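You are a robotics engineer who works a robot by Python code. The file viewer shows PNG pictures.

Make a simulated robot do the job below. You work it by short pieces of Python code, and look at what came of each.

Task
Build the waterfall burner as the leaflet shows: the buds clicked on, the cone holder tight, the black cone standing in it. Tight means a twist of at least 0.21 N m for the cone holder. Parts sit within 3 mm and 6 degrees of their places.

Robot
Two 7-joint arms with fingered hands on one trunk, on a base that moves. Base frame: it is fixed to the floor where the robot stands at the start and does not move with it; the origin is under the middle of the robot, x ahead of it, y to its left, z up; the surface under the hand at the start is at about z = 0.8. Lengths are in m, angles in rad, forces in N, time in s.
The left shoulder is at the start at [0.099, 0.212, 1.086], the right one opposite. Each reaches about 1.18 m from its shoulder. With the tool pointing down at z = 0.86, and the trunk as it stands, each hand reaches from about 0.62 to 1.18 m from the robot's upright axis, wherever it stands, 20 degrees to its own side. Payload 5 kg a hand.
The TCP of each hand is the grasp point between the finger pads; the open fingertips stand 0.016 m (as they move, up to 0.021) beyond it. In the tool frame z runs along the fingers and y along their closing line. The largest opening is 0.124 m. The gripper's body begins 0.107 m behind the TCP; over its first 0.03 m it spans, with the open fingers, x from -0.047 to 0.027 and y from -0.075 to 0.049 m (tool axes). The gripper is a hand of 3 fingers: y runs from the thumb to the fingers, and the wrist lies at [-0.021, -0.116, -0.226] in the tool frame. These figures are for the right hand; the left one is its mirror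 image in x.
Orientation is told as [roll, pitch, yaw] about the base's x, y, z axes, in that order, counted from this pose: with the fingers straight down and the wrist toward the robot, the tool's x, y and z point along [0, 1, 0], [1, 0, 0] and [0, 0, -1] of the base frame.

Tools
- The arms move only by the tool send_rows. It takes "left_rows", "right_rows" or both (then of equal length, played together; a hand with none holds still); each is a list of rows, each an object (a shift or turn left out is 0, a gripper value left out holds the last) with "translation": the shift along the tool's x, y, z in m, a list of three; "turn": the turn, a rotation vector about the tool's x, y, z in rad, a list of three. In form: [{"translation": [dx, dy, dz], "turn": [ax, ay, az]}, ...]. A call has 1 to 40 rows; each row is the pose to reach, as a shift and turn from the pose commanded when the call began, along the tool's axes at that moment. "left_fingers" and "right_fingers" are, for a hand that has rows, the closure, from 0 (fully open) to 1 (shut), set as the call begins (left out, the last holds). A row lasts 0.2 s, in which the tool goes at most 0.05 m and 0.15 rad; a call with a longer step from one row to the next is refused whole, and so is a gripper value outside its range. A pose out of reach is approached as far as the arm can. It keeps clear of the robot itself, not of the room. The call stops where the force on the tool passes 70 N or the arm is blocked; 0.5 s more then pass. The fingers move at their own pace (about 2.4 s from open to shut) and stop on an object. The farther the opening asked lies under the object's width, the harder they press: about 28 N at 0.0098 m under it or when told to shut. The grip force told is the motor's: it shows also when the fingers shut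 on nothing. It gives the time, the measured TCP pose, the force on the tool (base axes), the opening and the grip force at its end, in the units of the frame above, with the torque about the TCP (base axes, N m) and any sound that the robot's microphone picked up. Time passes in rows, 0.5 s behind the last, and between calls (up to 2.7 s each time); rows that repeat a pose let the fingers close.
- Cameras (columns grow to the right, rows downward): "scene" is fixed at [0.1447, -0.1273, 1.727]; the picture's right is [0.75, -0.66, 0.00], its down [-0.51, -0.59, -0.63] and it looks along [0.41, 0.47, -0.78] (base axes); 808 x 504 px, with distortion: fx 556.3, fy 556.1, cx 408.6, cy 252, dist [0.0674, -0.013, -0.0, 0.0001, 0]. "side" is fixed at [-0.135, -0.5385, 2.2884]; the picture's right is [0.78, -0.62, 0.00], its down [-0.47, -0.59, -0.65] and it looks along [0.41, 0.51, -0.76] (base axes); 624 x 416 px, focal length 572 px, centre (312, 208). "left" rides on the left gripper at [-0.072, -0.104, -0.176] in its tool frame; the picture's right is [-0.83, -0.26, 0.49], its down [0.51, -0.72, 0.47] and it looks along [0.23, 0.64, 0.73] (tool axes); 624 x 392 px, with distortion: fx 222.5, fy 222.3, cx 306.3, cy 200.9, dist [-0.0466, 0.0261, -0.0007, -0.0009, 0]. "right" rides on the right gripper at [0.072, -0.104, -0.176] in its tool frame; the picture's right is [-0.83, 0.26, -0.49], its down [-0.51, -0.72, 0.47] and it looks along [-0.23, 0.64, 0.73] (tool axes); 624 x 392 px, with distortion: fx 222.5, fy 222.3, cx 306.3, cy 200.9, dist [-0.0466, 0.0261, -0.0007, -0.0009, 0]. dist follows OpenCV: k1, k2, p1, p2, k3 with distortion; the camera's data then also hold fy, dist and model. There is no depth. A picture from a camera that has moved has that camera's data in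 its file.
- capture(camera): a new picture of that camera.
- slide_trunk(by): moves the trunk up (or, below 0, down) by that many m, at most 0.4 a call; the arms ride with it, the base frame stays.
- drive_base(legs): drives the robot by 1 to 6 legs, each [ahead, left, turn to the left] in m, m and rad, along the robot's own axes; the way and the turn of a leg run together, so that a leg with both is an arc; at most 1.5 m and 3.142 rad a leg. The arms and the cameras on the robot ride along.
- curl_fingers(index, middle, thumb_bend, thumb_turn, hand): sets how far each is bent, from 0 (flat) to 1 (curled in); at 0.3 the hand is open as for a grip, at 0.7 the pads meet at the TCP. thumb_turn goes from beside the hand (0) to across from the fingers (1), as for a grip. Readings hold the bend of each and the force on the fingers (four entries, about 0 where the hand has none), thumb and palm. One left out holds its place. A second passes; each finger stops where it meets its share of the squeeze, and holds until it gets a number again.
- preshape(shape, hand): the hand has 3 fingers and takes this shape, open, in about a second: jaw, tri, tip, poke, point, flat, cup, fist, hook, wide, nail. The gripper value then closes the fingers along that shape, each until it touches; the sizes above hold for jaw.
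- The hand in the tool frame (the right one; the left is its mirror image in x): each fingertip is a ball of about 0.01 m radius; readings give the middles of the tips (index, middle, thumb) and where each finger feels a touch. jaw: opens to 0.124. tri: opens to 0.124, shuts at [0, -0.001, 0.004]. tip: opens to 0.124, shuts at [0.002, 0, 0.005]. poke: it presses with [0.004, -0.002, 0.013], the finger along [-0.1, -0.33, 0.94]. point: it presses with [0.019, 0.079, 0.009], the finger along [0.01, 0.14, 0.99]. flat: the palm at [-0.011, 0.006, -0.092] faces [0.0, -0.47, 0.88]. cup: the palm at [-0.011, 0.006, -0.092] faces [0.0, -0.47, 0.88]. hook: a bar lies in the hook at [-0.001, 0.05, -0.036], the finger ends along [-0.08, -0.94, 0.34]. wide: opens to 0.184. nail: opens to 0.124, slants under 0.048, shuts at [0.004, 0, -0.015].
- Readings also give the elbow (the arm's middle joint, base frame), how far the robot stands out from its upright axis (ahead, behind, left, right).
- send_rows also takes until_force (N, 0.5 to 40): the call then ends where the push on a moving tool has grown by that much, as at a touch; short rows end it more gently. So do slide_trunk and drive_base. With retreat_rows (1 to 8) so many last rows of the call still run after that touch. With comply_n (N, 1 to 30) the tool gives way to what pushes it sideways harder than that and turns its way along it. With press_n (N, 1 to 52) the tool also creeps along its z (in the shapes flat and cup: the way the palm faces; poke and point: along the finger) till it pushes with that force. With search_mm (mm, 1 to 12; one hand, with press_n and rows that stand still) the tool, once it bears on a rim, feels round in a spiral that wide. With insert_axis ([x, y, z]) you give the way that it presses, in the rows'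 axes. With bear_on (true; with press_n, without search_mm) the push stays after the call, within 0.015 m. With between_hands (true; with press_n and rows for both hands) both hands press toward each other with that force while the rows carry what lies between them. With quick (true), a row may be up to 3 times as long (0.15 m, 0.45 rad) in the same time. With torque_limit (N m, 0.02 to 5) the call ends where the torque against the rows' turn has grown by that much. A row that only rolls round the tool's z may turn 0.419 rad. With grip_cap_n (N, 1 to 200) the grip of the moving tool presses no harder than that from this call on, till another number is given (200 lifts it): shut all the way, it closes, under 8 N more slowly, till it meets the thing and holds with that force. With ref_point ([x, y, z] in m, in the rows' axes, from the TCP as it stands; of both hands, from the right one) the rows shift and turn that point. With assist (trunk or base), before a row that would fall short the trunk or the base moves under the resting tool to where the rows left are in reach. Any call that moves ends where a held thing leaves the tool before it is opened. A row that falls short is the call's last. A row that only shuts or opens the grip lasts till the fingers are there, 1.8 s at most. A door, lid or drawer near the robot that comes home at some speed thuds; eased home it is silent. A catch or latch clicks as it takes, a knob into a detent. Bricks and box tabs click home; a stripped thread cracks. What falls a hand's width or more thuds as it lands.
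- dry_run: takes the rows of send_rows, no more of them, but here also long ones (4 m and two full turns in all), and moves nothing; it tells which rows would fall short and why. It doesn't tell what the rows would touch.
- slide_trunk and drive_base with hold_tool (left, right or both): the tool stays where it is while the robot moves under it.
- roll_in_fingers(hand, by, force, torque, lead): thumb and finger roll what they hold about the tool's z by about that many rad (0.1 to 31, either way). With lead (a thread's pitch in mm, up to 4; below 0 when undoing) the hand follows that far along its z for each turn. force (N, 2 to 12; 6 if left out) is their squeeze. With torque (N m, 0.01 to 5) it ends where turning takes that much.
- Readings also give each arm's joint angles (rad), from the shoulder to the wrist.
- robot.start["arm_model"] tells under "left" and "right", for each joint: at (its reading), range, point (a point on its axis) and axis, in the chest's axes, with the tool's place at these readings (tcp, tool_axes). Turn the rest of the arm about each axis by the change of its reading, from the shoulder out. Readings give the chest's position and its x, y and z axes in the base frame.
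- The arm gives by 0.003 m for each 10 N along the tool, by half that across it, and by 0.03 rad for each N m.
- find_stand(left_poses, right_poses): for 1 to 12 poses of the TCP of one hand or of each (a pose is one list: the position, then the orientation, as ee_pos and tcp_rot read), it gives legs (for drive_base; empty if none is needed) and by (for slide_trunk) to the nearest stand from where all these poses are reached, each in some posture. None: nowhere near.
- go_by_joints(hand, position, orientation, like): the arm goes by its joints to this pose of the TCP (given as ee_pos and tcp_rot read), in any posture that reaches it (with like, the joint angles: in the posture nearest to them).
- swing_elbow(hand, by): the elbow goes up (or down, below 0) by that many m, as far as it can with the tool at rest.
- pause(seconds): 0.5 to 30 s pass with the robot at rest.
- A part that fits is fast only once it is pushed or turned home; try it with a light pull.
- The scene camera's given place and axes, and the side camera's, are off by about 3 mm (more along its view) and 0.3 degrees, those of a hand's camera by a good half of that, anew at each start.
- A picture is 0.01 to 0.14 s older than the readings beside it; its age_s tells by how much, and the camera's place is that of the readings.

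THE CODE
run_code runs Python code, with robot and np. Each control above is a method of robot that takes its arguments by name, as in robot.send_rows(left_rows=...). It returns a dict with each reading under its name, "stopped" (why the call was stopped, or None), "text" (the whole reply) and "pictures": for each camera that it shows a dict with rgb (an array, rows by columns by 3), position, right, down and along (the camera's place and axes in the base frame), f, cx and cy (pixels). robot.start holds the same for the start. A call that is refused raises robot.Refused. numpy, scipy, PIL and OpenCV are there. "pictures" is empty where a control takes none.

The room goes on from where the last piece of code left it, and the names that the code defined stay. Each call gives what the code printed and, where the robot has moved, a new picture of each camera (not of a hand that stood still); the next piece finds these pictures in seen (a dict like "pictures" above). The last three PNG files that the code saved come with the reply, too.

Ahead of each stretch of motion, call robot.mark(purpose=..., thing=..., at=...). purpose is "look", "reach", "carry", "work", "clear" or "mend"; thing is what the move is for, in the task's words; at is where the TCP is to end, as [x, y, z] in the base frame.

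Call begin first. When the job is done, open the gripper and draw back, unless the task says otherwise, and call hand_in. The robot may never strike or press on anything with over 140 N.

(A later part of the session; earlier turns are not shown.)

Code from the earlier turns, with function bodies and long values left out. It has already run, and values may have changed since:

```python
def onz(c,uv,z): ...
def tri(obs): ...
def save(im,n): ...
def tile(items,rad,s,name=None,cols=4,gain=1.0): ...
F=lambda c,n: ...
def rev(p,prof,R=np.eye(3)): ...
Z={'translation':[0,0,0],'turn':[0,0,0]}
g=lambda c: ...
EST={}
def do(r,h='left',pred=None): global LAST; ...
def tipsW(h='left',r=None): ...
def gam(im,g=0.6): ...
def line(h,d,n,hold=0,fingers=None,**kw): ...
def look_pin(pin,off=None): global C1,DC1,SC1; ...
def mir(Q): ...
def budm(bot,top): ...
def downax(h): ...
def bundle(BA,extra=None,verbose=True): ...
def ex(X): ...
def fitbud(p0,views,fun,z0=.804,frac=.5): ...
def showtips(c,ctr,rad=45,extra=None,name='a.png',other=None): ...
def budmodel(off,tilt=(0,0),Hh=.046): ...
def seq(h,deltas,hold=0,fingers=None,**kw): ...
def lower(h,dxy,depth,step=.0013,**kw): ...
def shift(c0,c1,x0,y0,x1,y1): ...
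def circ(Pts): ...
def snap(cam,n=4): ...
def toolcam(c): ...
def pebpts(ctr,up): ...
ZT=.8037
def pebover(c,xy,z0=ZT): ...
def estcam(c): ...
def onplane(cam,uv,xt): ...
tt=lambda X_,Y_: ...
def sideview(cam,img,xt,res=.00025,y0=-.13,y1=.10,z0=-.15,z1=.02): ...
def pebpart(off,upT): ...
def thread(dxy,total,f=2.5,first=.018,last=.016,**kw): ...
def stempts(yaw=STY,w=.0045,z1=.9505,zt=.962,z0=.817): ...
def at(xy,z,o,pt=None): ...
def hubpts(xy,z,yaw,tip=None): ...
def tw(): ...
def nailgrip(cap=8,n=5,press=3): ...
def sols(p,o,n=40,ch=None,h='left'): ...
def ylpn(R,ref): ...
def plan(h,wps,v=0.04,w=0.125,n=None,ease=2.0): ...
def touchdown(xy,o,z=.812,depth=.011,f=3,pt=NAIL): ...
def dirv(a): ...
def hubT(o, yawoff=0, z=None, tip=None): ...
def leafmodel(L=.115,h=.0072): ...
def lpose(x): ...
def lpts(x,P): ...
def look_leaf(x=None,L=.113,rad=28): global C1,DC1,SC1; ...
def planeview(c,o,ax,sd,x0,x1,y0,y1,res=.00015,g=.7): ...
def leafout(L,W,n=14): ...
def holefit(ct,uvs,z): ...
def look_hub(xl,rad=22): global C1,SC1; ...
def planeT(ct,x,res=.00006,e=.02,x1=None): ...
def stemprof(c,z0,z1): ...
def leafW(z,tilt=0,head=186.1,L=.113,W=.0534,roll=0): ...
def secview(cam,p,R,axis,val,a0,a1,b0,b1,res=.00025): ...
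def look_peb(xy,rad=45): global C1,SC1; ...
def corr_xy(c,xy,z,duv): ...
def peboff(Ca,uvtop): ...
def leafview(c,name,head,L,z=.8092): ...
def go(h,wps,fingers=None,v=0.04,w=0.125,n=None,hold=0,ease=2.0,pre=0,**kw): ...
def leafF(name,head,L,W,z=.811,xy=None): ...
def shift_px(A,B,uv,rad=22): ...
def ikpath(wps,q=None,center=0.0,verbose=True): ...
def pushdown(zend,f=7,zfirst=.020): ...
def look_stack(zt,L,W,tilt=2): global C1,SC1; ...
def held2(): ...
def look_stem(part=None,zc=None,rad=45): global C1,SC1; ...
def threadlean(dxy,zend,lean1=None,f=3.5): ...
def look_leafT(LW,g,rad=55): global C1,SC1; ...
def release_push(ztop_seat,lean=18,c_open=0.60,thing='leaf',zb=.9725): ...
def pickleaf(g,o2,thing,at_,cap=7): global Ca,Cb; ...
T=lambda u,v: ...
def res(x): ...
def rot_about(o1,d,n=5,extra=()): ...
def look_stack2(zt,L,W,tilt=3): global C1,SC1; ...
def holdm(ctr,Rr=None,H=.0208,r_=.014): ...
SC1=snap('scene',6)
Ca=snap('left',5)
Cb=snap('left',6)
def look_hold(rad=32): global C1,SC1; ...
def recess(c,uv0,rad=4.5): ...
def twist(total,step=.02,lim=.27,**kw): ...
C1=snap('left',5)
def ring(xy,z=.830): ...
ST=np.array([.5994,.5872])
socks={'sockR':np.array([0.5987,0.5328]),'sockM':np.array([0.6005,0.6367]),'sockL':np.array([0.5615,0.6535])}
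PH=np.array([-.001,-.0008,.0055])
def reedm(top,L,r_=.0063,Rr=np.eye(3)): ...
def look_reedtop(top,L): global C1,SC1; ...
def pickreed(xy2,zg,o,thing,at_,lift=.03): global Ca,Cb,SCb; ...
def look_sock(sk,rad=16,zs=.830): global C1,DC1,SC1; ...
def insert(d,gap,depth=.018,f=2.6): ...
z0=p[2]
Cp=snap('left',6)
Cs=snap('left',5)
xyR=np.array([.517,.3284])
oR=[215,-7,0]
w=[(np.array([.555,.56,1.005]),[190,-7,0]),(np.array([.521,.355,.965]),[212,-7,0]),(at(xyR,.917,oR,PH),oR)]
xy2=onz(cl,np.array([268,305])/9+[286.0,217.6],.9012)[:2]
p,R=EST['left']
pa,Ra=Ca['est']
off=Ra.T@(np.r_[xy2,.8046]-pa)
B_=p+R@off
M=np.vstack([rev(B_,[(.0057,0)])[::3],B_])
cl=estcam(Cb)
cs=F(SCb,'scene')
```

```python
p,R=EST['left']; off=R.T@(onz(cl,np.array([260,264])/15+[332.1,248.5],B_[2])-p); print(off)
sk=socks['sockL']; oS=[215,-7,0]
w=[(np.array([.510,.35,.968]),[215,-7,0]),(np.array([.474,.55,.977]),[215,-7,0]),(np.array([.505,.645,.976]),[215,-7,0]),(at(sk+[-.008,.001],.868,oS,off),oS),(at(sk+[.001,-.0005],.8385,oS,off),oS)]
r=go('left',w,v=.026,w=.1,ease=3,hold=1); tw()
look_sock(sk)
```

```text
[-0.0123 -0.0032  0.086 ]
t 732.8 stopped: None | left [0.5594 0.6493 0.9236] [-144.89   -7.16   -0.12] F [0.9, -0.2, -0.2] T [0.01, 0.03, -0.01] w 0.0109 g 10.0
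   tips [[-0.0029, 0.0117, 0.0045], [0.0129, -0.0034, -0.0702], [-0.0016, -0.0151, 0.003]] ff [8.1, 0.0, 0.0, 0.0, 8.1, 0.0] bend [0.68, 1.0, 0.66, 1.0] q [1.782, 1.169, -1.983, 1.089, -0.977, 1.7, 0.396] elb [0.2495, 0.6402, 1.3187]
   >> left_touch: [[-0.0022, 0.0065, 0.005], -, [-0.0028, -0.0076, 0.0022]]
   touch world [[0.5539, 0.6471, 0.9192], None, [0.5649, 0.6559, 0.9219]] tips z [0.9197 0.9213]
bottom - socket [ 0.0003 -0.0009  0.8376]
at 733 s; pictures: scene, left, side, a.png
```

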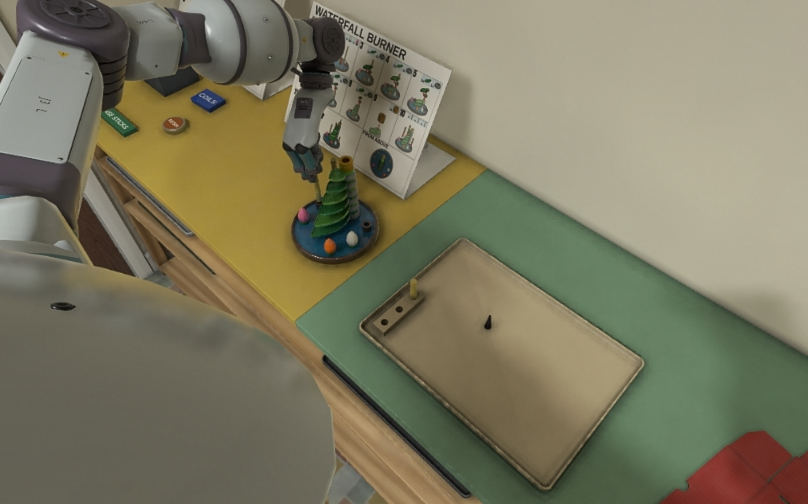

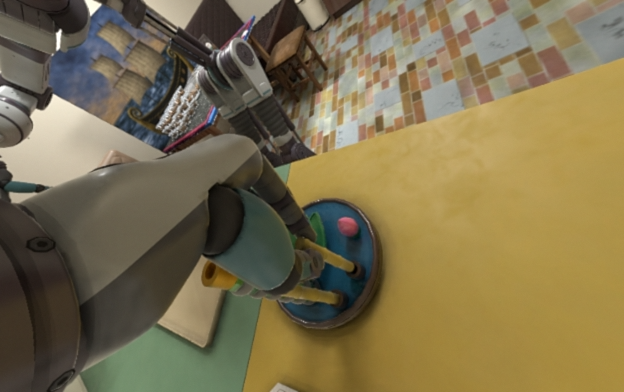

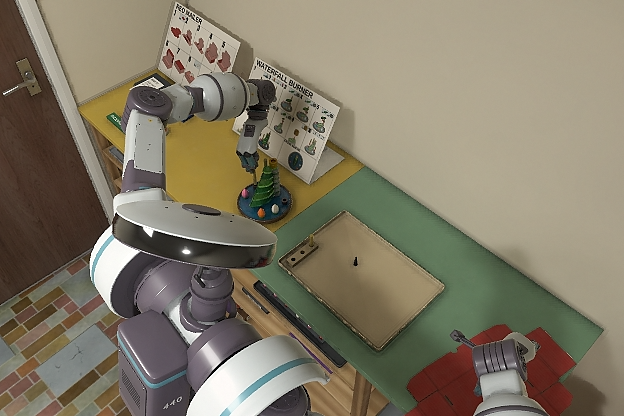

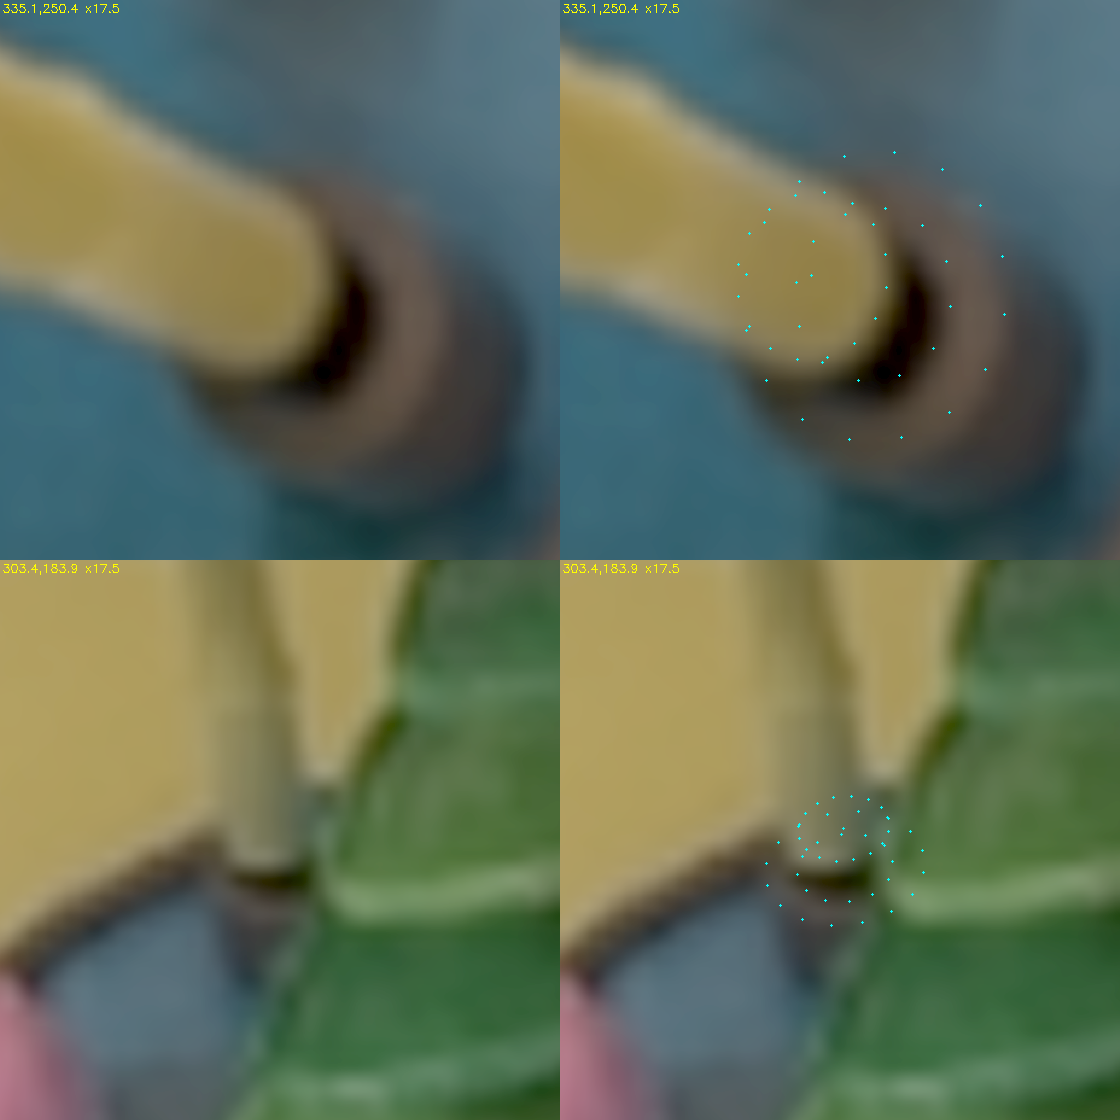

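```python
cl=estcam(C1); o_=np.array([335.1,250.4]); p,R=EST['left']
Bq=onz(cl,np.array([261,290])/17.5+o_,(p+R@off)[2]); Sq=onz(cl,np.array([314,321])/17.5+o_,.8308); d=Sq-Bq; d[2]=0; print(Bq,Sq,d)
off=R.T@(Bq-p)
if np.linalg.norm(d)<.003:
    r=insert(d+[0,.0003,0],Bq[2]-.8312)
    p,R=EST['left']; print('bottom',p+R@off)
    if (p+R@off)[2]<.819:
        z0=p[2]; robot.mark(purpose='work',thing='medium reed',at=p.round(4).tolist())
        r=do(robot.send_rows(left_rows=[Z]*4,press_n=5,insert_axis=downax('left'))); p,R=EST['left']; print('sank',z0-p[2],'bottom',p+R@off)
look_sock(sk,rad=24)
```

```text
[0.5627 0.6536 0.8376] [0.5634 0.6544 0.8308] [0.0007 0.0008 0.    ]
t 737.3 stopped: stopped in row 20 (left hand): the force on the tool changed by as much as was asked; the commanded pose now lies on the row's line, as far along as the tool got | left [0.56   0.6512 0.901 ] [-144.89   -7.16   -0.06] F [-0.2, -0.2, -0.3] T [-0.01, 0.0, 0.05] w 0.011 g 9.8
   tips [[-0.0029, 0.0117, 0.0045], [0.0129, -0.0034, -0.0702], [-0.0016, -0.0151, 0.003]] ff [8.4, 0.1, 0.0, 0.1, 8.4, 0.1] bend [0.68, 1.0, 0.66, 1.0] q [1.742, 1.148, -1.979, 1.056, -0.972, 1.677, 0.372] elb [0.2578, 0.6357, 1.3096]
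   >> left_touch: [[-0.0025, 0.0064, 0.0047], -, [-0.0028, -0.0072, 0.003]]
   >> stopped in row 20 (left hand): the force on the tool changed by as much as was asked; the commanded pose now lies on the row's line, as far along as the tool got
   touch world [[0.5537, 0.6491, 0.896], None, [0.5645, 0.6573, 0.8977]] tips z [0.8962 0.8978]
bottom [0.5627 0.6552 0.8141]
t 738.2 stopped: None | left [0.56   0.6509 0.9005] [-144.89   -7.16   -0.06] F [-0.7, 0.4, 3.9] T [0.0, -0.01, -0.02] w 0.0111 g 10.6
   tips [[-0.0029, 0.0117, 0.0045], [0.0129, -0.0034, -0.0702], [-0.0016, -0.0151, 0.003]] ff [8.9, 0.0, 0.0, 0.0, 9.1, 0.0] bend [0.68, 1.0, 0.66, 1.0] q [1.74, 1.148, -1.977, 1.054, -0.972, 1.676, 0.37] elb [0.2595, 0.6345, 1.3102]
   >> left_mean force: [-0.14, -0.13, 3.02]
   >> left_touch: [[-0.0025, 0.0058, 0.0051], -, [-0.0017, -0.0067, 0.0029]]
sank 0.000500000000000056 bottom [0.5627 0.6549 0.8136]
bottom - socket [0.0012 0.0014 0.8136]
at 738 s; pictures: scene, left, side, a.png
```

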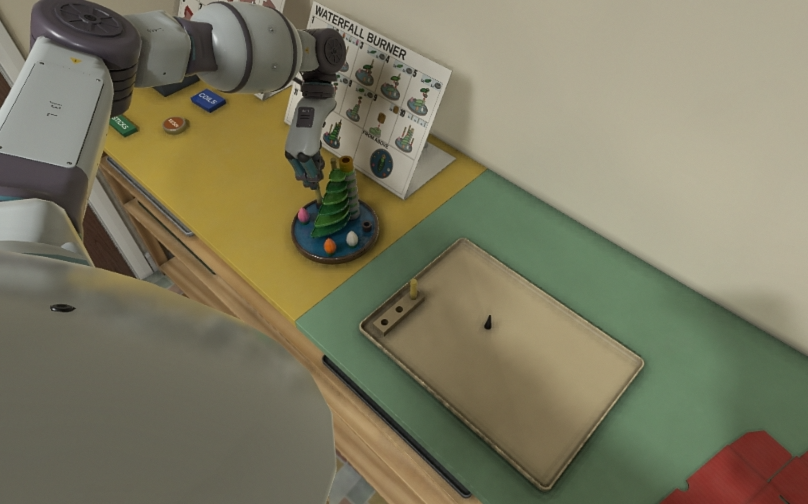

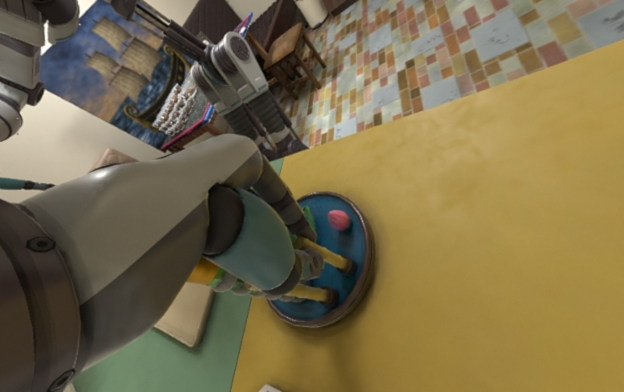

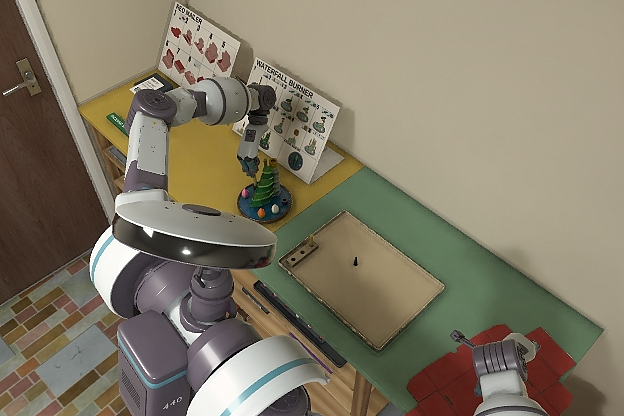

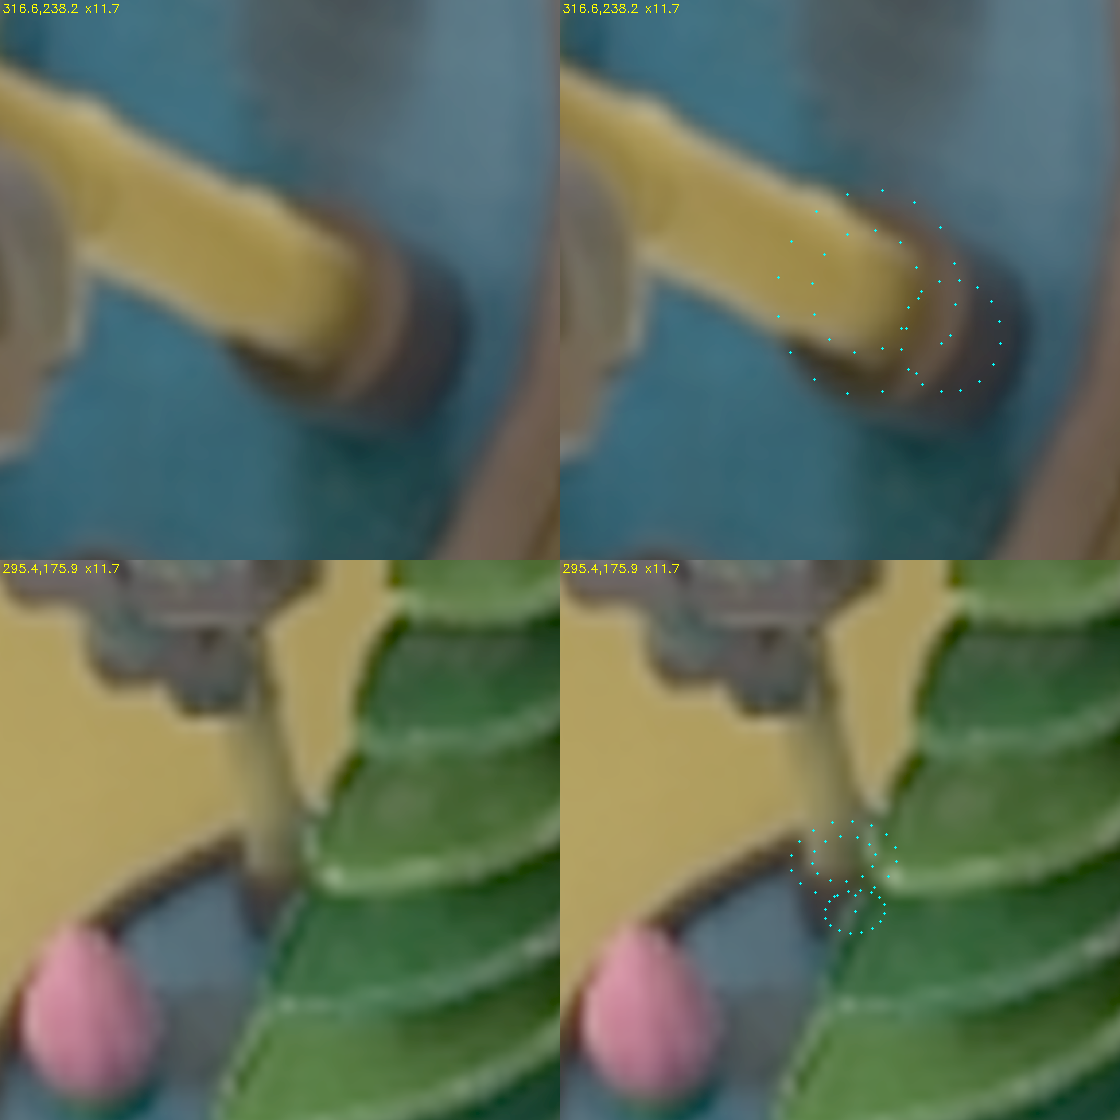

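```python
p,R=EST['left']
robot.mark(purpose='clear',thing='medium reed',at=[.553,.648,.99])
r=go('left',[(p+[0,0,.045],[215,-7,0]),(np.array([.552,.647,.992]),[212,-5,0])],fingers=0.79,v=.018,ease=1.5,pre=2)
Cs2=snap('left',6); SCs2=snap('scene',12)
xyR=np.array([.5565,.332]); oR=[180,12,0]
robot.mark(purpose='reach',thing='short reed',at=at(xyR,.857,oR,PH).round(4).tolist())
w=[(np.array([.54,.56,.998]),[200,2,0]),(np.array([.553,.36,.945]),[183,11,0]),(at(xyR,.889,oR,PH),oR)]
r=go('left',w,v=.036,w=.125,ease=2.5,hold=1)
look_reedtop(np.r_[xyR,.872],.0534)
tl=np.r_[socks['sockM'],.941]; tm=np.r_[socks['sockL'],.912]; cs=F(SC1,'scene')
save(gam(tile([(estcam(Cs),tl,reedm(tl,.11),20),(estcam(Cs2),tl,reedm(tl,.11),20),(cs,tl,reedm(tl,.11),14),(estcam(Cs),tm,None,20),(estcam(Cs2),tm,reedm(tm,.08),20),(cs,tm,reedm(tm,.08),14)],20,12,None,cols=3),.7),'b.png')
```

```text
t 742.1 stopped: None | left [0.5514 0.6472 0.9912] [-147.93   -5.04   -0.06] F [-0.1, 0.3, 0.2] T [-0.04, 0.03, -0.02] w 0.028 g 0.0
   tips [[-0.0012, 0.0215, 0.005], [0.0122, -0.004, -0.0573], [-0.0013, -0.0233, 0.0033]] ff [0.0, 0.0, 0.0, 0.0, 0.0, 0.0] bend [0.61, 0.93, 0.61, 1.0] q [1.874, 1.222, -1.932, 1.192, -1.061, 1.817, 0.466] elb [0.2297, 0.6491, 1.3392]
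t 745.2 stopped: None | left [0.5558 0.3292 0.8942] [-179.91   11.97    0.  ] F [0.5, 0.3, 0.8] T [0.02, 0.0, 0.01] w 0.0281 g 0.1
   tips [[-0.0012, 0.0215, 0.005], [0.0122, -0.004, -0.0573], [-0.0013, -0.0233, 0.0033]] ff [0.0, 0.0, 0.0, 0.1, 0.0, 0.0] bend [0.61, 0.93, 0.61, 1.0] q [1.794, 0.805, -2.021, 1.637, -1.279, 1.676, 0.859] elb [0.3884, 0.5346, 1.3164]
at 745 s; pictures: scene, left, side, a.png, b.png
```

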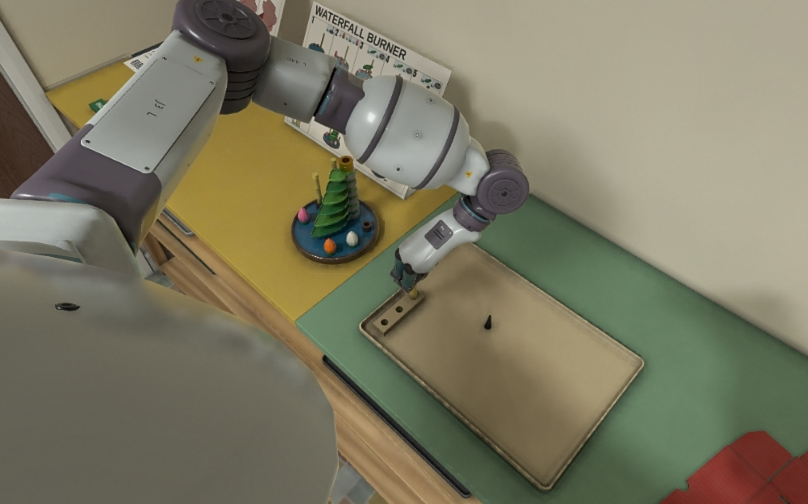

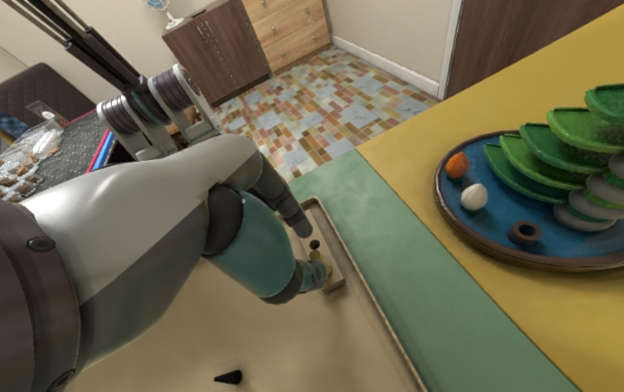

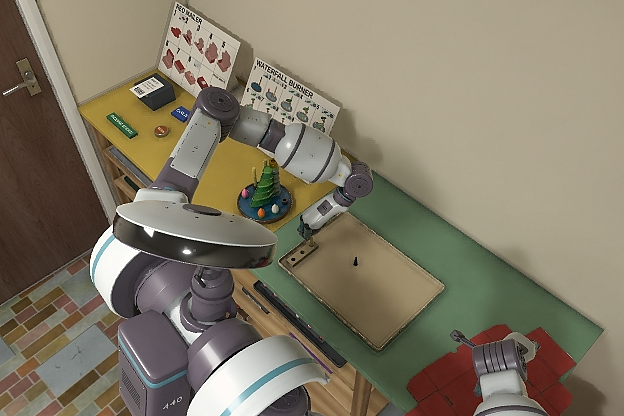

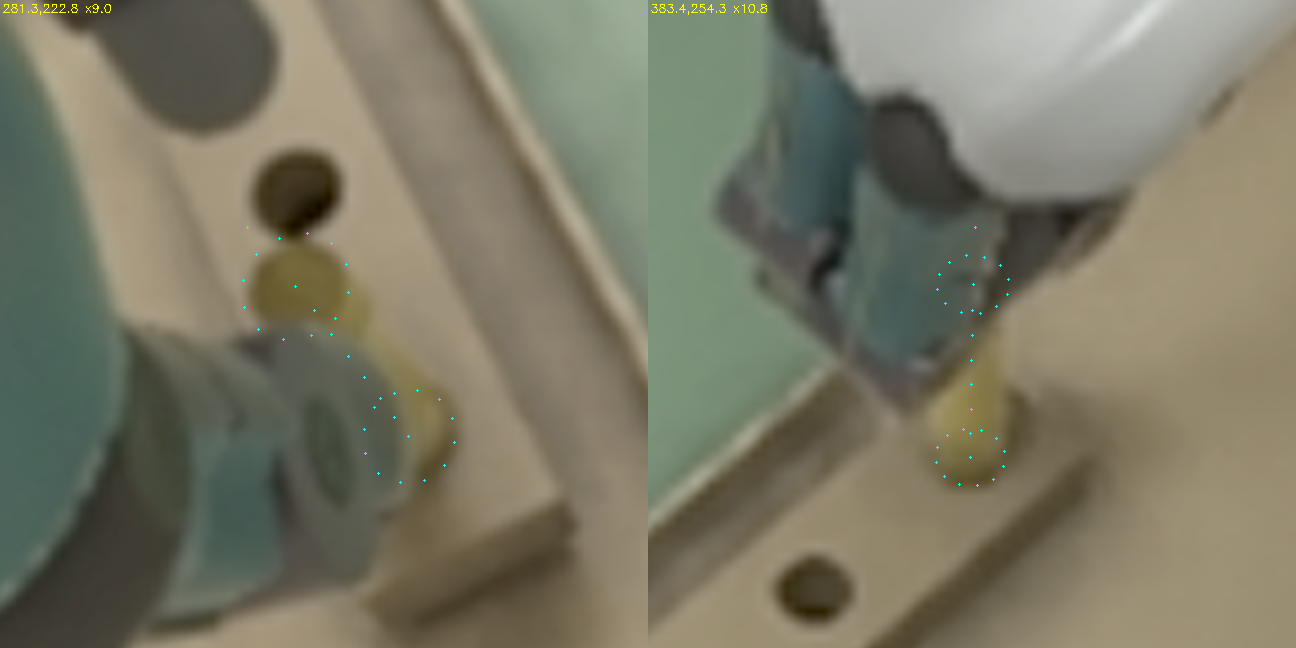

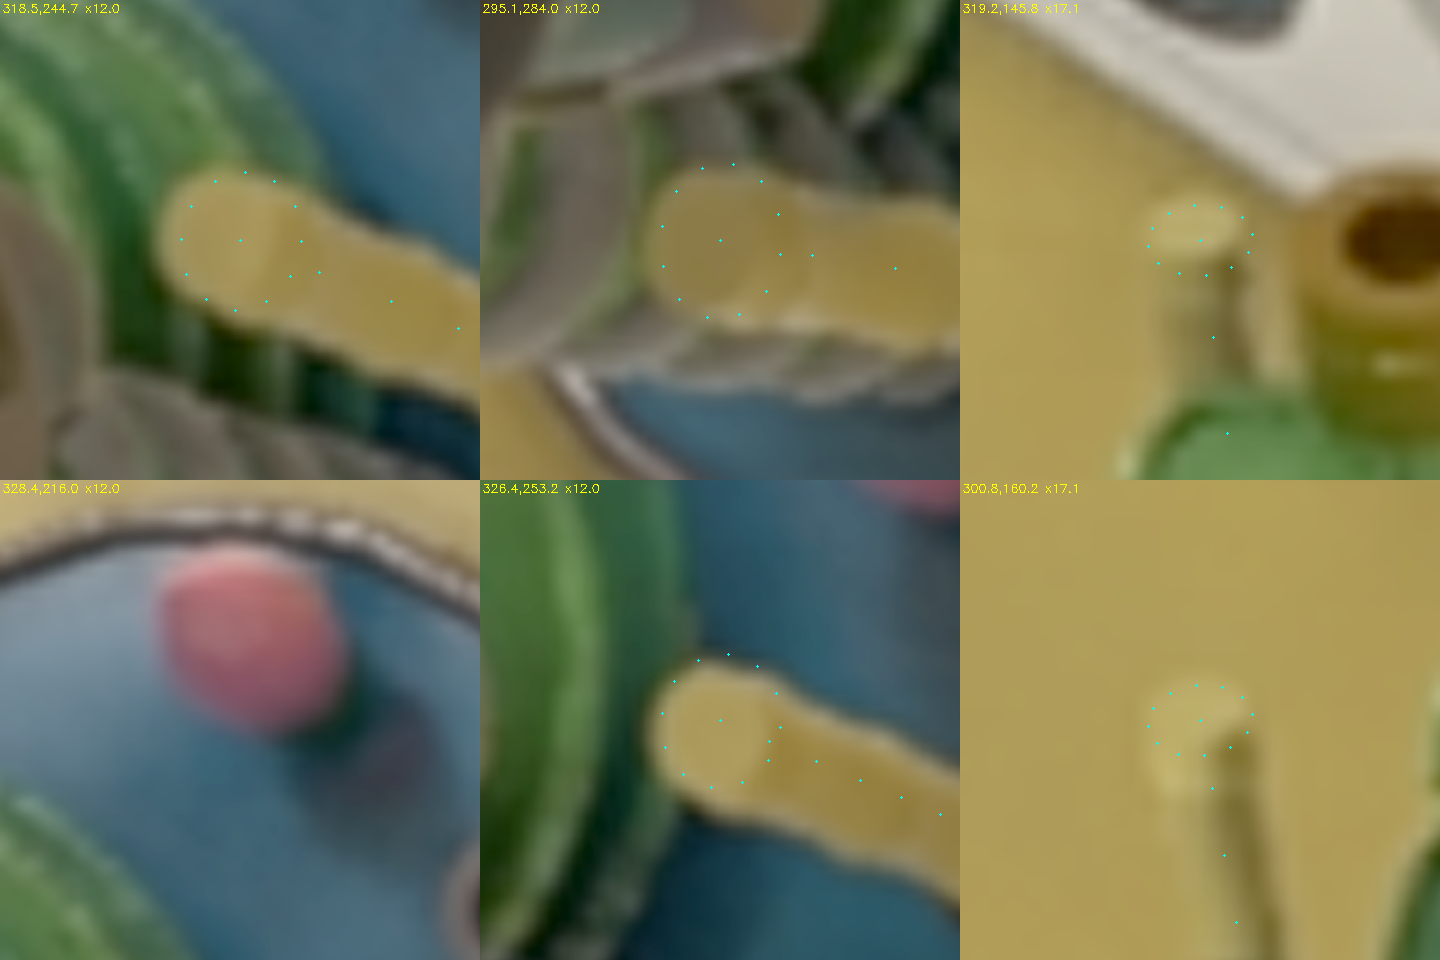

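```python
cl=estcam(C1); xy2=onz(cl,np.array([298,288])/9+[281.3,222.8],.8722)[:2]; print(xy2)
pickreed(xy2,.8565,oR,'short reed',[.5987,.5328,.872],lift=.036)
p,R=EST['left']; pa,Ra=Ca['est']; off=Ra.T@(np.r_[xy2,.8046]-pa); print(off)
B_=p+R@off; M=np.vstack([rev(B_,[(.0057,0)])[::3],B_]); cl=estcam(Cb); cs=F(SCb,'scene')
save(gam(tile([(cl,B_,None,16),(cl,B_,M,16),(cs,B_,M,16)],16,15,None,cols=3),.8),'a.png')
```

```text
[0.5571 0.3323]
t 747.6 stopped: None | left [0.5579 0.3308 0.8614] [-179.91   11.86    0.  ] F [-1.1, -1.1, -0.5] T [0.01, 0.0, 0.02] w 0.0281 g 0.0
   tips [[-0.0012, 0.0215, 0.005], [0.0122, -0.004, -0.0573], [-0.0013, -0.0233, 0.0033]] ff [0.0, 0.0, 0.1, 0.0, 0.0, 0.0] bend [0.61, 0.93, 0.61, 1.0] q [1.752, 0.782, -2.04, 1.593, -1.297, 1.634, 0.834] elb [0.3921, 0.5262, 1.2982]
   touch world [] tips z [0.8569 0.8586]
t 749.9 stopped: None | left [0.5577 0.3309 0.8613] [-179.79   11.86    0.  ] F [-0.3, 0.1, 1.0] T [0.0, 0.01, 0.01] w 0.0096 g 9.8
   tips [[-0.0038, 0.011, 0.0047], [0.0119, -0.0041, -0.069], [0.0002, -0.0149, 0.0031]] ff [8.0, 0.0, 0.1, 0.1, 7.8, 0.0] bend [0.68, 1.0, 0.66, 1.0] q [1.752, 0.782, -2.04, 1.593, -1.297, 1.634, 0.834] elb [0.3921, 0.5262, 1.2982]
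   >> left_mean force: [-0.18, -0.17, -0.08]
   >> left_touch: [[-0.0018, 0.0053, 0.006], -, [0.0002, -0.0071, 0.0037]]
   touch world [[0.5521, 0.3337, 0.8559], None, [0.5645, 0.3313, 0.8578]] tips z [0.8576 0.8583]
t 752.1 stopped: None | left [0.5556 0.331  0.8989] [-179.78   11.86    0.06] F [0.8, 0.3, -0.3] T [0.0, -0.01, 0.0] w 0.0096 g 9.9
   tips [[-0.0038, 0.011, 0.0047], [0.012, -0.0019, -0.0714], [0.0002, -0.0149, 0.0031]] ff [8.4, 0.0, 0.1, 0.0, 8.3, 0.0] bend [0.68, 1.0, 0.66, 1.0] q [1.796, 0.806, -2.021, 1.637, -1.278, 1.677, 0.855] elb [0.387, 0.5373, 1.3157]
   >> left_touch: [[-0.0019, 0.005, 0.0054], -, [-0.0013, -0.0068, 0.0034]]
   touch world [[0.5515, 0.3338, 0.8933], None, [0.5633, 0.3328, 0.8951]] tips z [0.8943 0.8951]
[0.0101 0.0003 0.0559]
at 752 s; pictures: scene, left, side, a.png
```

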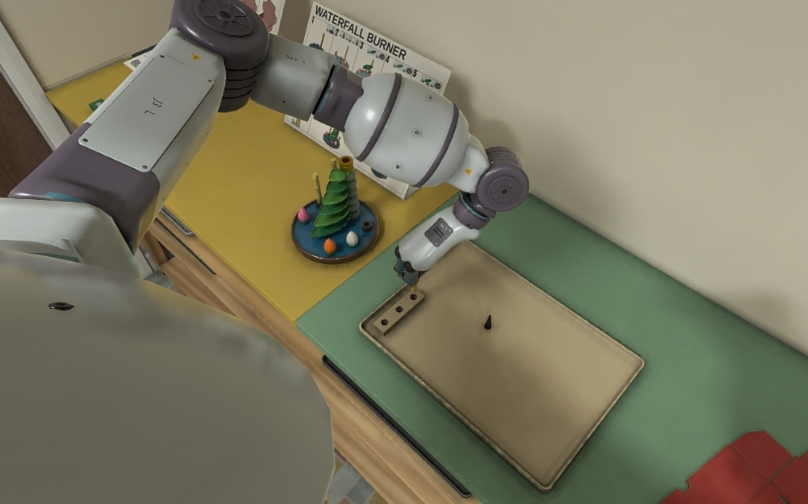

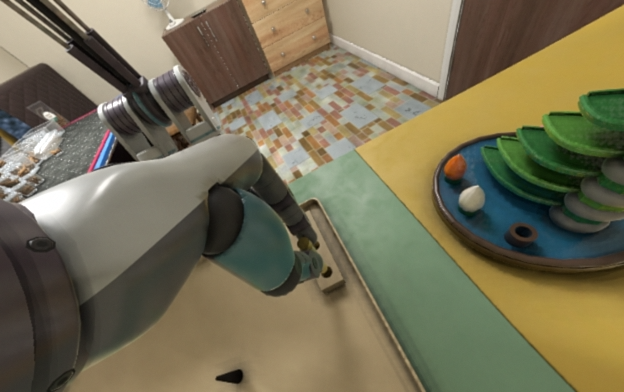

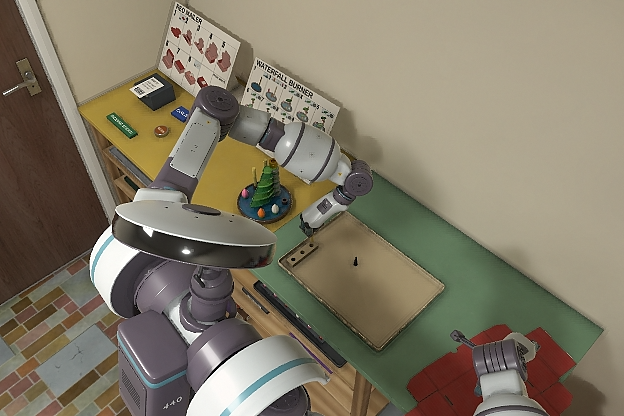

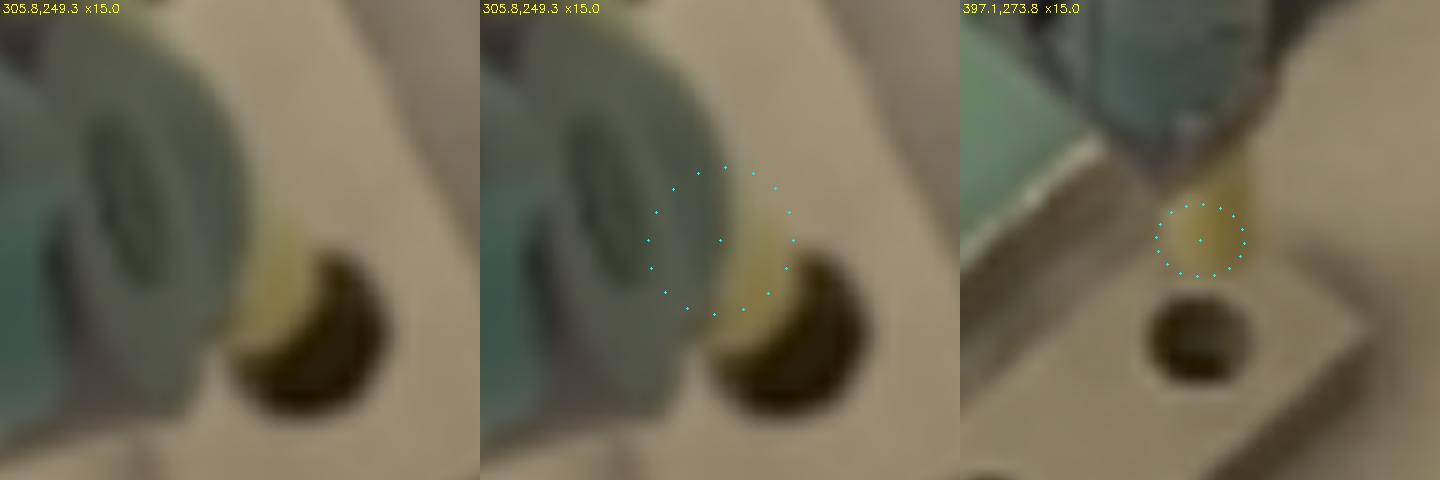

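```python
p,R=EST['left']; off=R.T@(onz(cl,np.array([244,281])/15+[305.8,249.3],B_[2]-.001)-p); print(off)
sk=socks['sockR']; oS=[180,11,-2.2]
w=[(np.array([.562,.36,.918]),[180,12,-.5]),(np.array([.59,.48,.925]),[180,11,-2]),(at(sk+[0,-.004],.858,oS,off),oS),(at(sk+[.001,.0002],.8385,oS,off),oS)]
r=go('left',w,v=.022,w=.1,ease=3,hold=1); tw()
look_sock(sk)
```

```text
[ 0.0111 -0.0024  0.0567]
t 755.3 stopped: None | left [0.5998 0.5319 0.8968] [179.72  11.16  -2.22] F [-0.5, 0.5, 0.2] T [0.04, -0.01, -0.01] w 0.0097 g 10.5
   tips [[-0.0036, 0.0119, 0.0055], [0.012, -0.0019, -0.0714], [-0.0018, -0.0154, 0.0035]] ff [8.4, 0.0, 0.0, 0.1, 8.3, 0.1] bend [0.68, 1.0, 0.66, 1.0] q [1.801, 0.92, -2.065, 1.309, -1.361, 1.772, 0.415] elb [0.3443, 0.5704, 1.3141]
   >> left_touch: [[-0.0022, 0.0051, 0.0053], -, [-0.0005, -0.0074, 0.0033]]
   touch world [[0.5944, 0.5357, 0.892], None, [0.6069, 0.5337, 0.8932]] tips z [0.8923 0.8929]
bottom - socket [ 0.0011 -0.0003  0.8387]
at 755 s; pictures: scene, left, side, a.png
```

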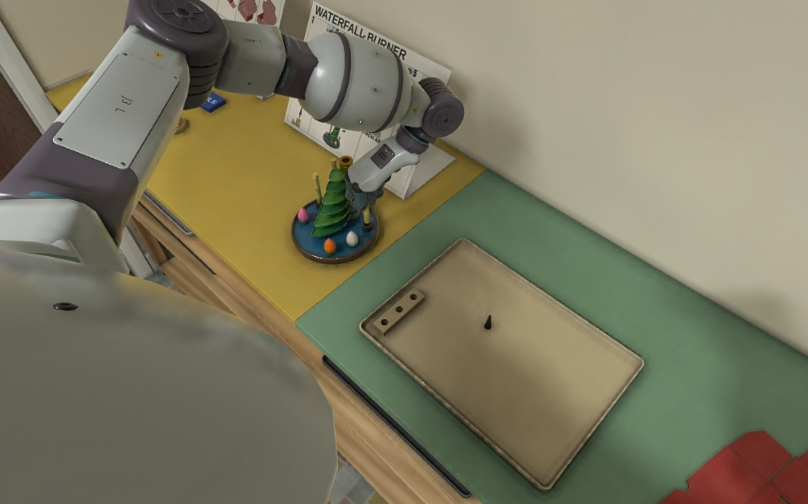

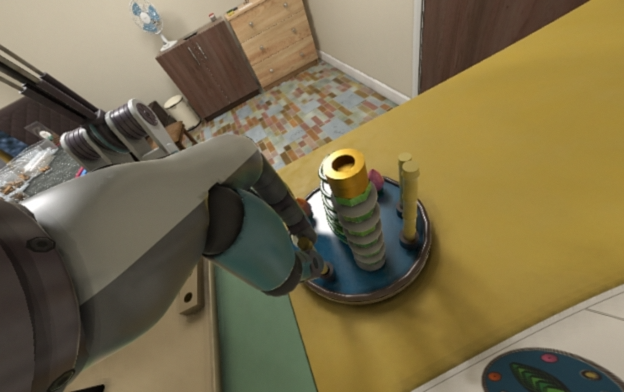

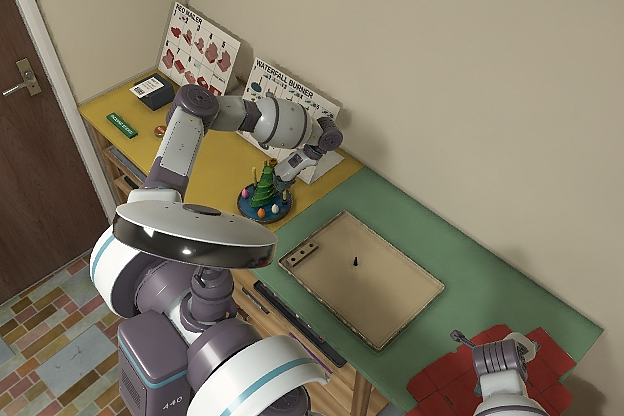

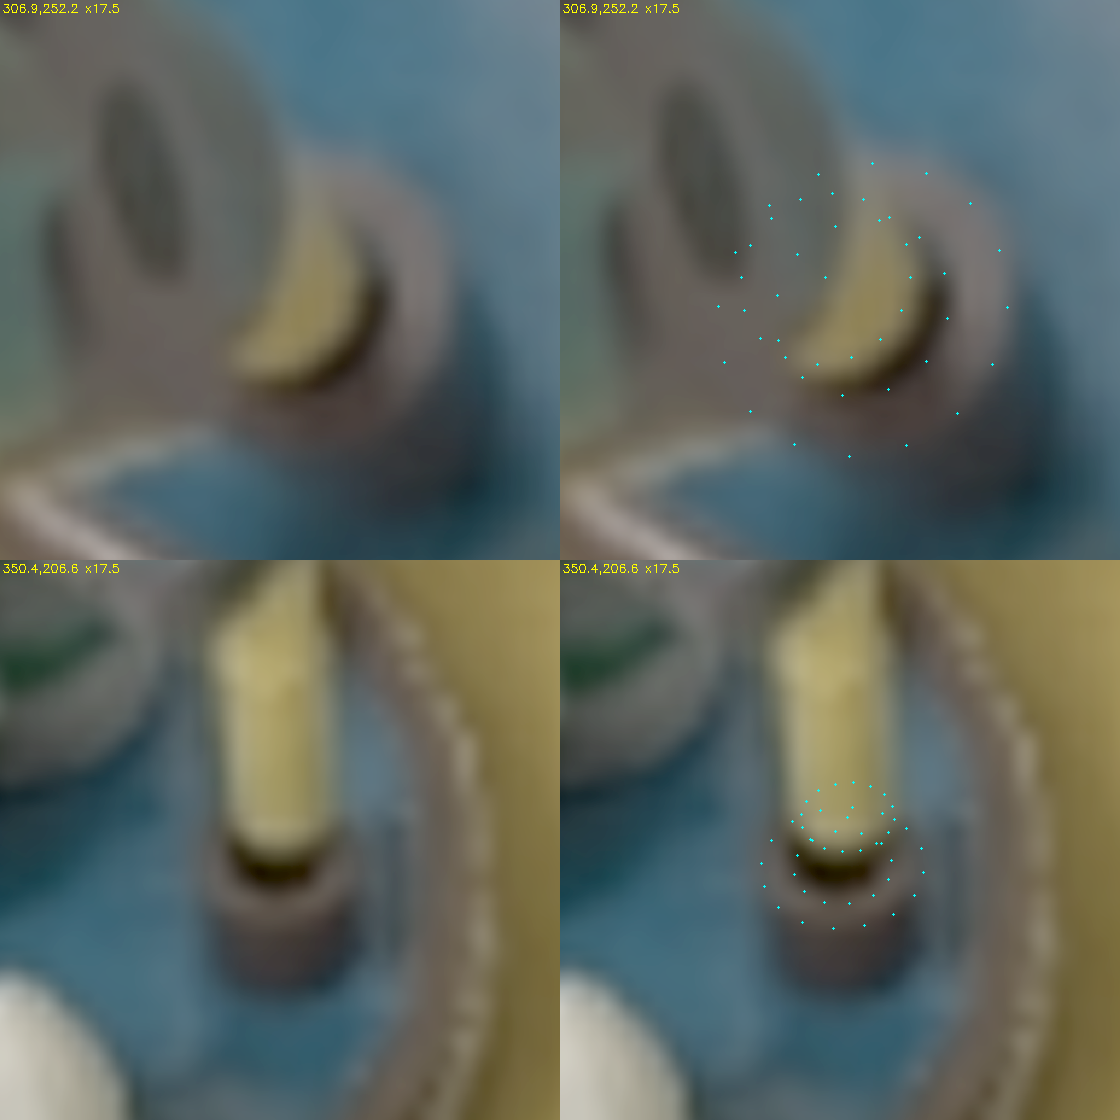

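```python
cl=estcam(C1); cs=F(SC1,'scene'); o1=np.array([306.9,252.2]); o2=np.array([350.4,206.6]); p,R=EST['left']
Bq,e1=tri([(cl,np.array([281,296])/17.5+o1),(cs,np.array([279,262])/17.5+o2)])
Sq,e2=tri([(cl,np.array([309,310])/17.5+o1),(cs,np.array([277,298])/17.5+o2)])
print(Bq,e1,Sq,e2); d=Sq-Bq; print(d); gap=-d[2]; d[2]=0
off=R.T@(Bq-[0,0,Sq[2]-.831]-p)
if np.linalg.norm(d)<.002:
    r=insert(d+[0,.0002,0],max(gap,.005),depth=.020)
    p,R=EST['left']; print('bottom',p+R@off)
    if (p+R@off)[2]<.819:
        z0=p[2]; robot.mark(purpose='work',thing='short reed',at=p.round(4).tolist())
        r=do(robot.send_rows(left_rows=[Z]*4,press_n=5,insert_axis=downax('left'))); p,R=EST['left']; print('sank',z0-p[2],'bottom',p+R@off)
look_sock(sk,rad=24)
```

```text
[0.6    0.5333 0.8368] [array([ 0.28, -0.65]), array([0.36, 0.08])] [0.5991 0.5336 0.8307] [array([ 0.17, -0.39]), array([0.22, 0.05])]
[-0.0009  0.0003 -0.0061]
t 760.0 stopped: stopped in row 21 (left hand): the force on the tool changed by as much as was asked; the commanded pose now lies on the row's line, as far along as the tool got | left [0.6002 0.5322 0.8741] [179.72  11.22  -2.22] F [0.3, -0.2, -0.3] T [0.01, 0.01, 0.0] w 0.0097 g 10.1
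   tips [[-0.0036, 0.0119, 0.0055], [0.012, -0.0019, -0.0714], [-0.0018, -0.0154, 0.0035]] ff [9.1, 0.1, 0.1, 0.1, 8.6, 0.1] bend [0.68, 1.0, 0.66, 1.0] q [1.766, 0.904, -2.061, 1.283, -1.368, 1.744, 0.407] elb [0.3548, 0.5681, 1.3064]
   >> left_touch: [[-0.0022, 0.0053, 0.0051], -, [-0.0009, -0.0074, 0.0028]]
   >> stopped in row 21 (left hand): the force on the tool changed by as much as was asked; the commanded pose now lies on the row's line, as far along as the tool got
   touch world [[0.5947, 0.5353, 0.8697], None, [0.6075, 0.5336, 0.8712]] tips z [0.8699 0.8704]
bottom [0.6005 0.5332 0.8146]
t 760.9 stopped: None | left [0.6002 0.5321 0.8736] [179.76  11.34  -2.28] F [-0.8, 0.4, 3.8] T [0.06, 0.01, 0.0] w 0.0097 g 9.9
   tips [[-0.0036, 0.0119, 0.0055], [0.012, -0.0019, -0.0714], [-0.0018, -0.0154, 0.0035]] ff [9.8, 0.0, 0.1, 0.0, 8.8, 0.0] bend [0.68, 1.0, 0.66, 1.0] q [1.763, 0.902, -2.061, 1.281, -1.368, 1.742, 0.407] elb [0.3527, 0.5673, 1.309]
   >> left_mean force: [-0.62, -0.01, 3.55]
   >> left_touch: [[-0.0016, 0.0053, 0.0051], -, [-0.0009, -0.007, 0.003]]
sank 0.0004999999999999449 bottom [0.6005 0.5332 0.8141]
bottom - socket [0.0018 0.0004 0.8141]
at 761 s; pictures: scene, left, side, a.png
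```

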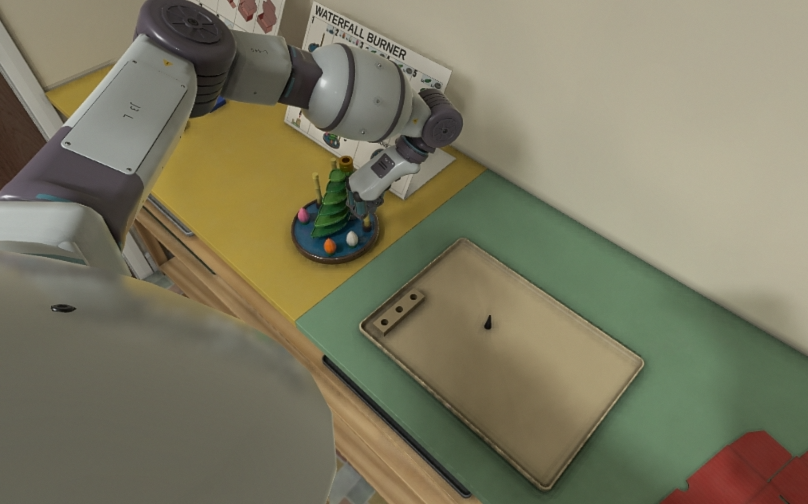

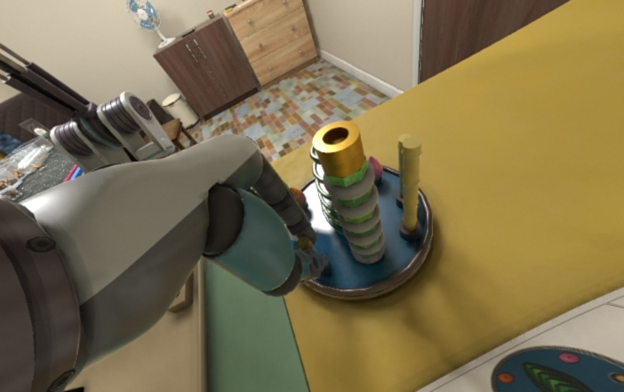

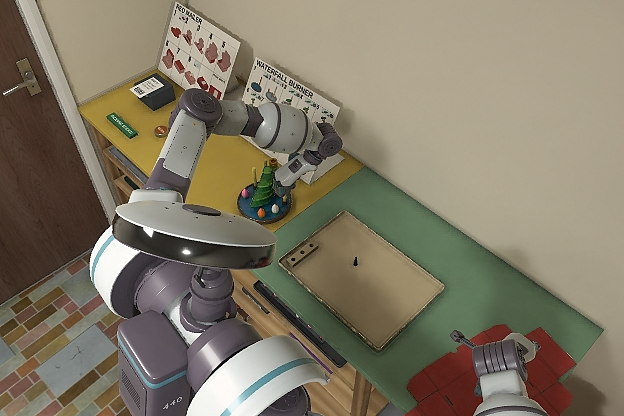

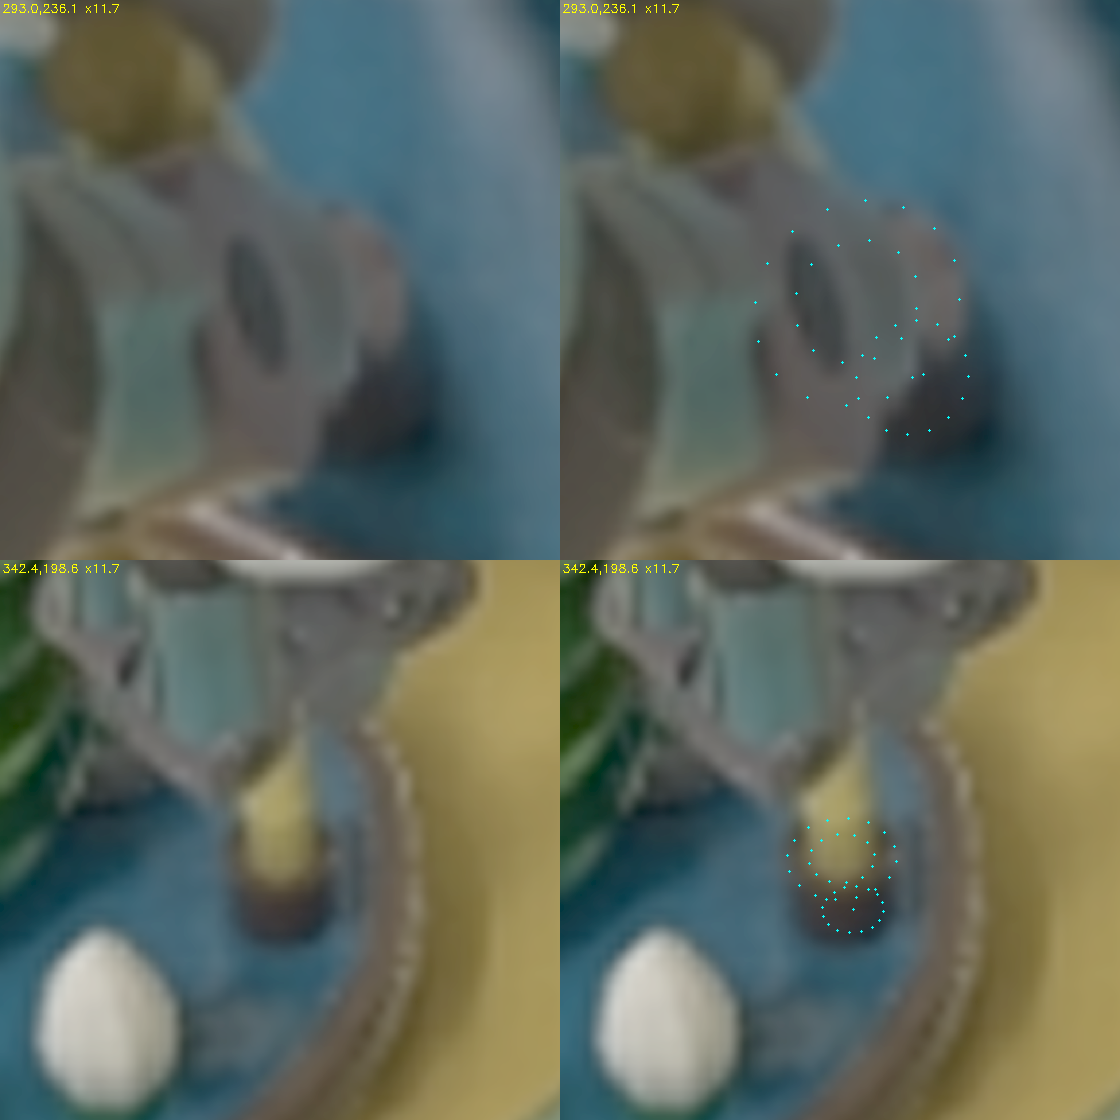

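```python
C2=snap('left',10); cl=estcam(C2)
zs=[.8378,.8615,.885,.9077,.9305,.9535]
M=np.vstack([rev(np.r_[ST,z],[(.0145,0)])[::3] for z in zs[-1:]]+[rev(np.r_[ST,.9745],[(.014,0),(.0075,0),(.0075,-.007)])[::2]])
a=tile([(cl,np.r_[ST,.915],None,75),(cl,np.r_[ST,.965],M,36)],75,5.5,None,cols=2)
save(gam(a,.75),'a.png')
cs=F(snap('scene',12),'scene'); cp=np.array([.6261,.1954,ZT])
def conem(b,Rr=np.eye(3),H=.039,r0=.0065,r1=.0015): return np.vstack([rev(b,[(r0,0)],Rr)[::3],rev(b,[(r1,H)],Rr)[::8]])
save(gam(tile([(cs,cp+[0,0,.02],None,16),(cs,cp+[0,0,.02],conem(cp),16)],16,16,None,cols=2),.6),'b.png')
```

```text
at 761 s; pictures: a.png, b.png
```

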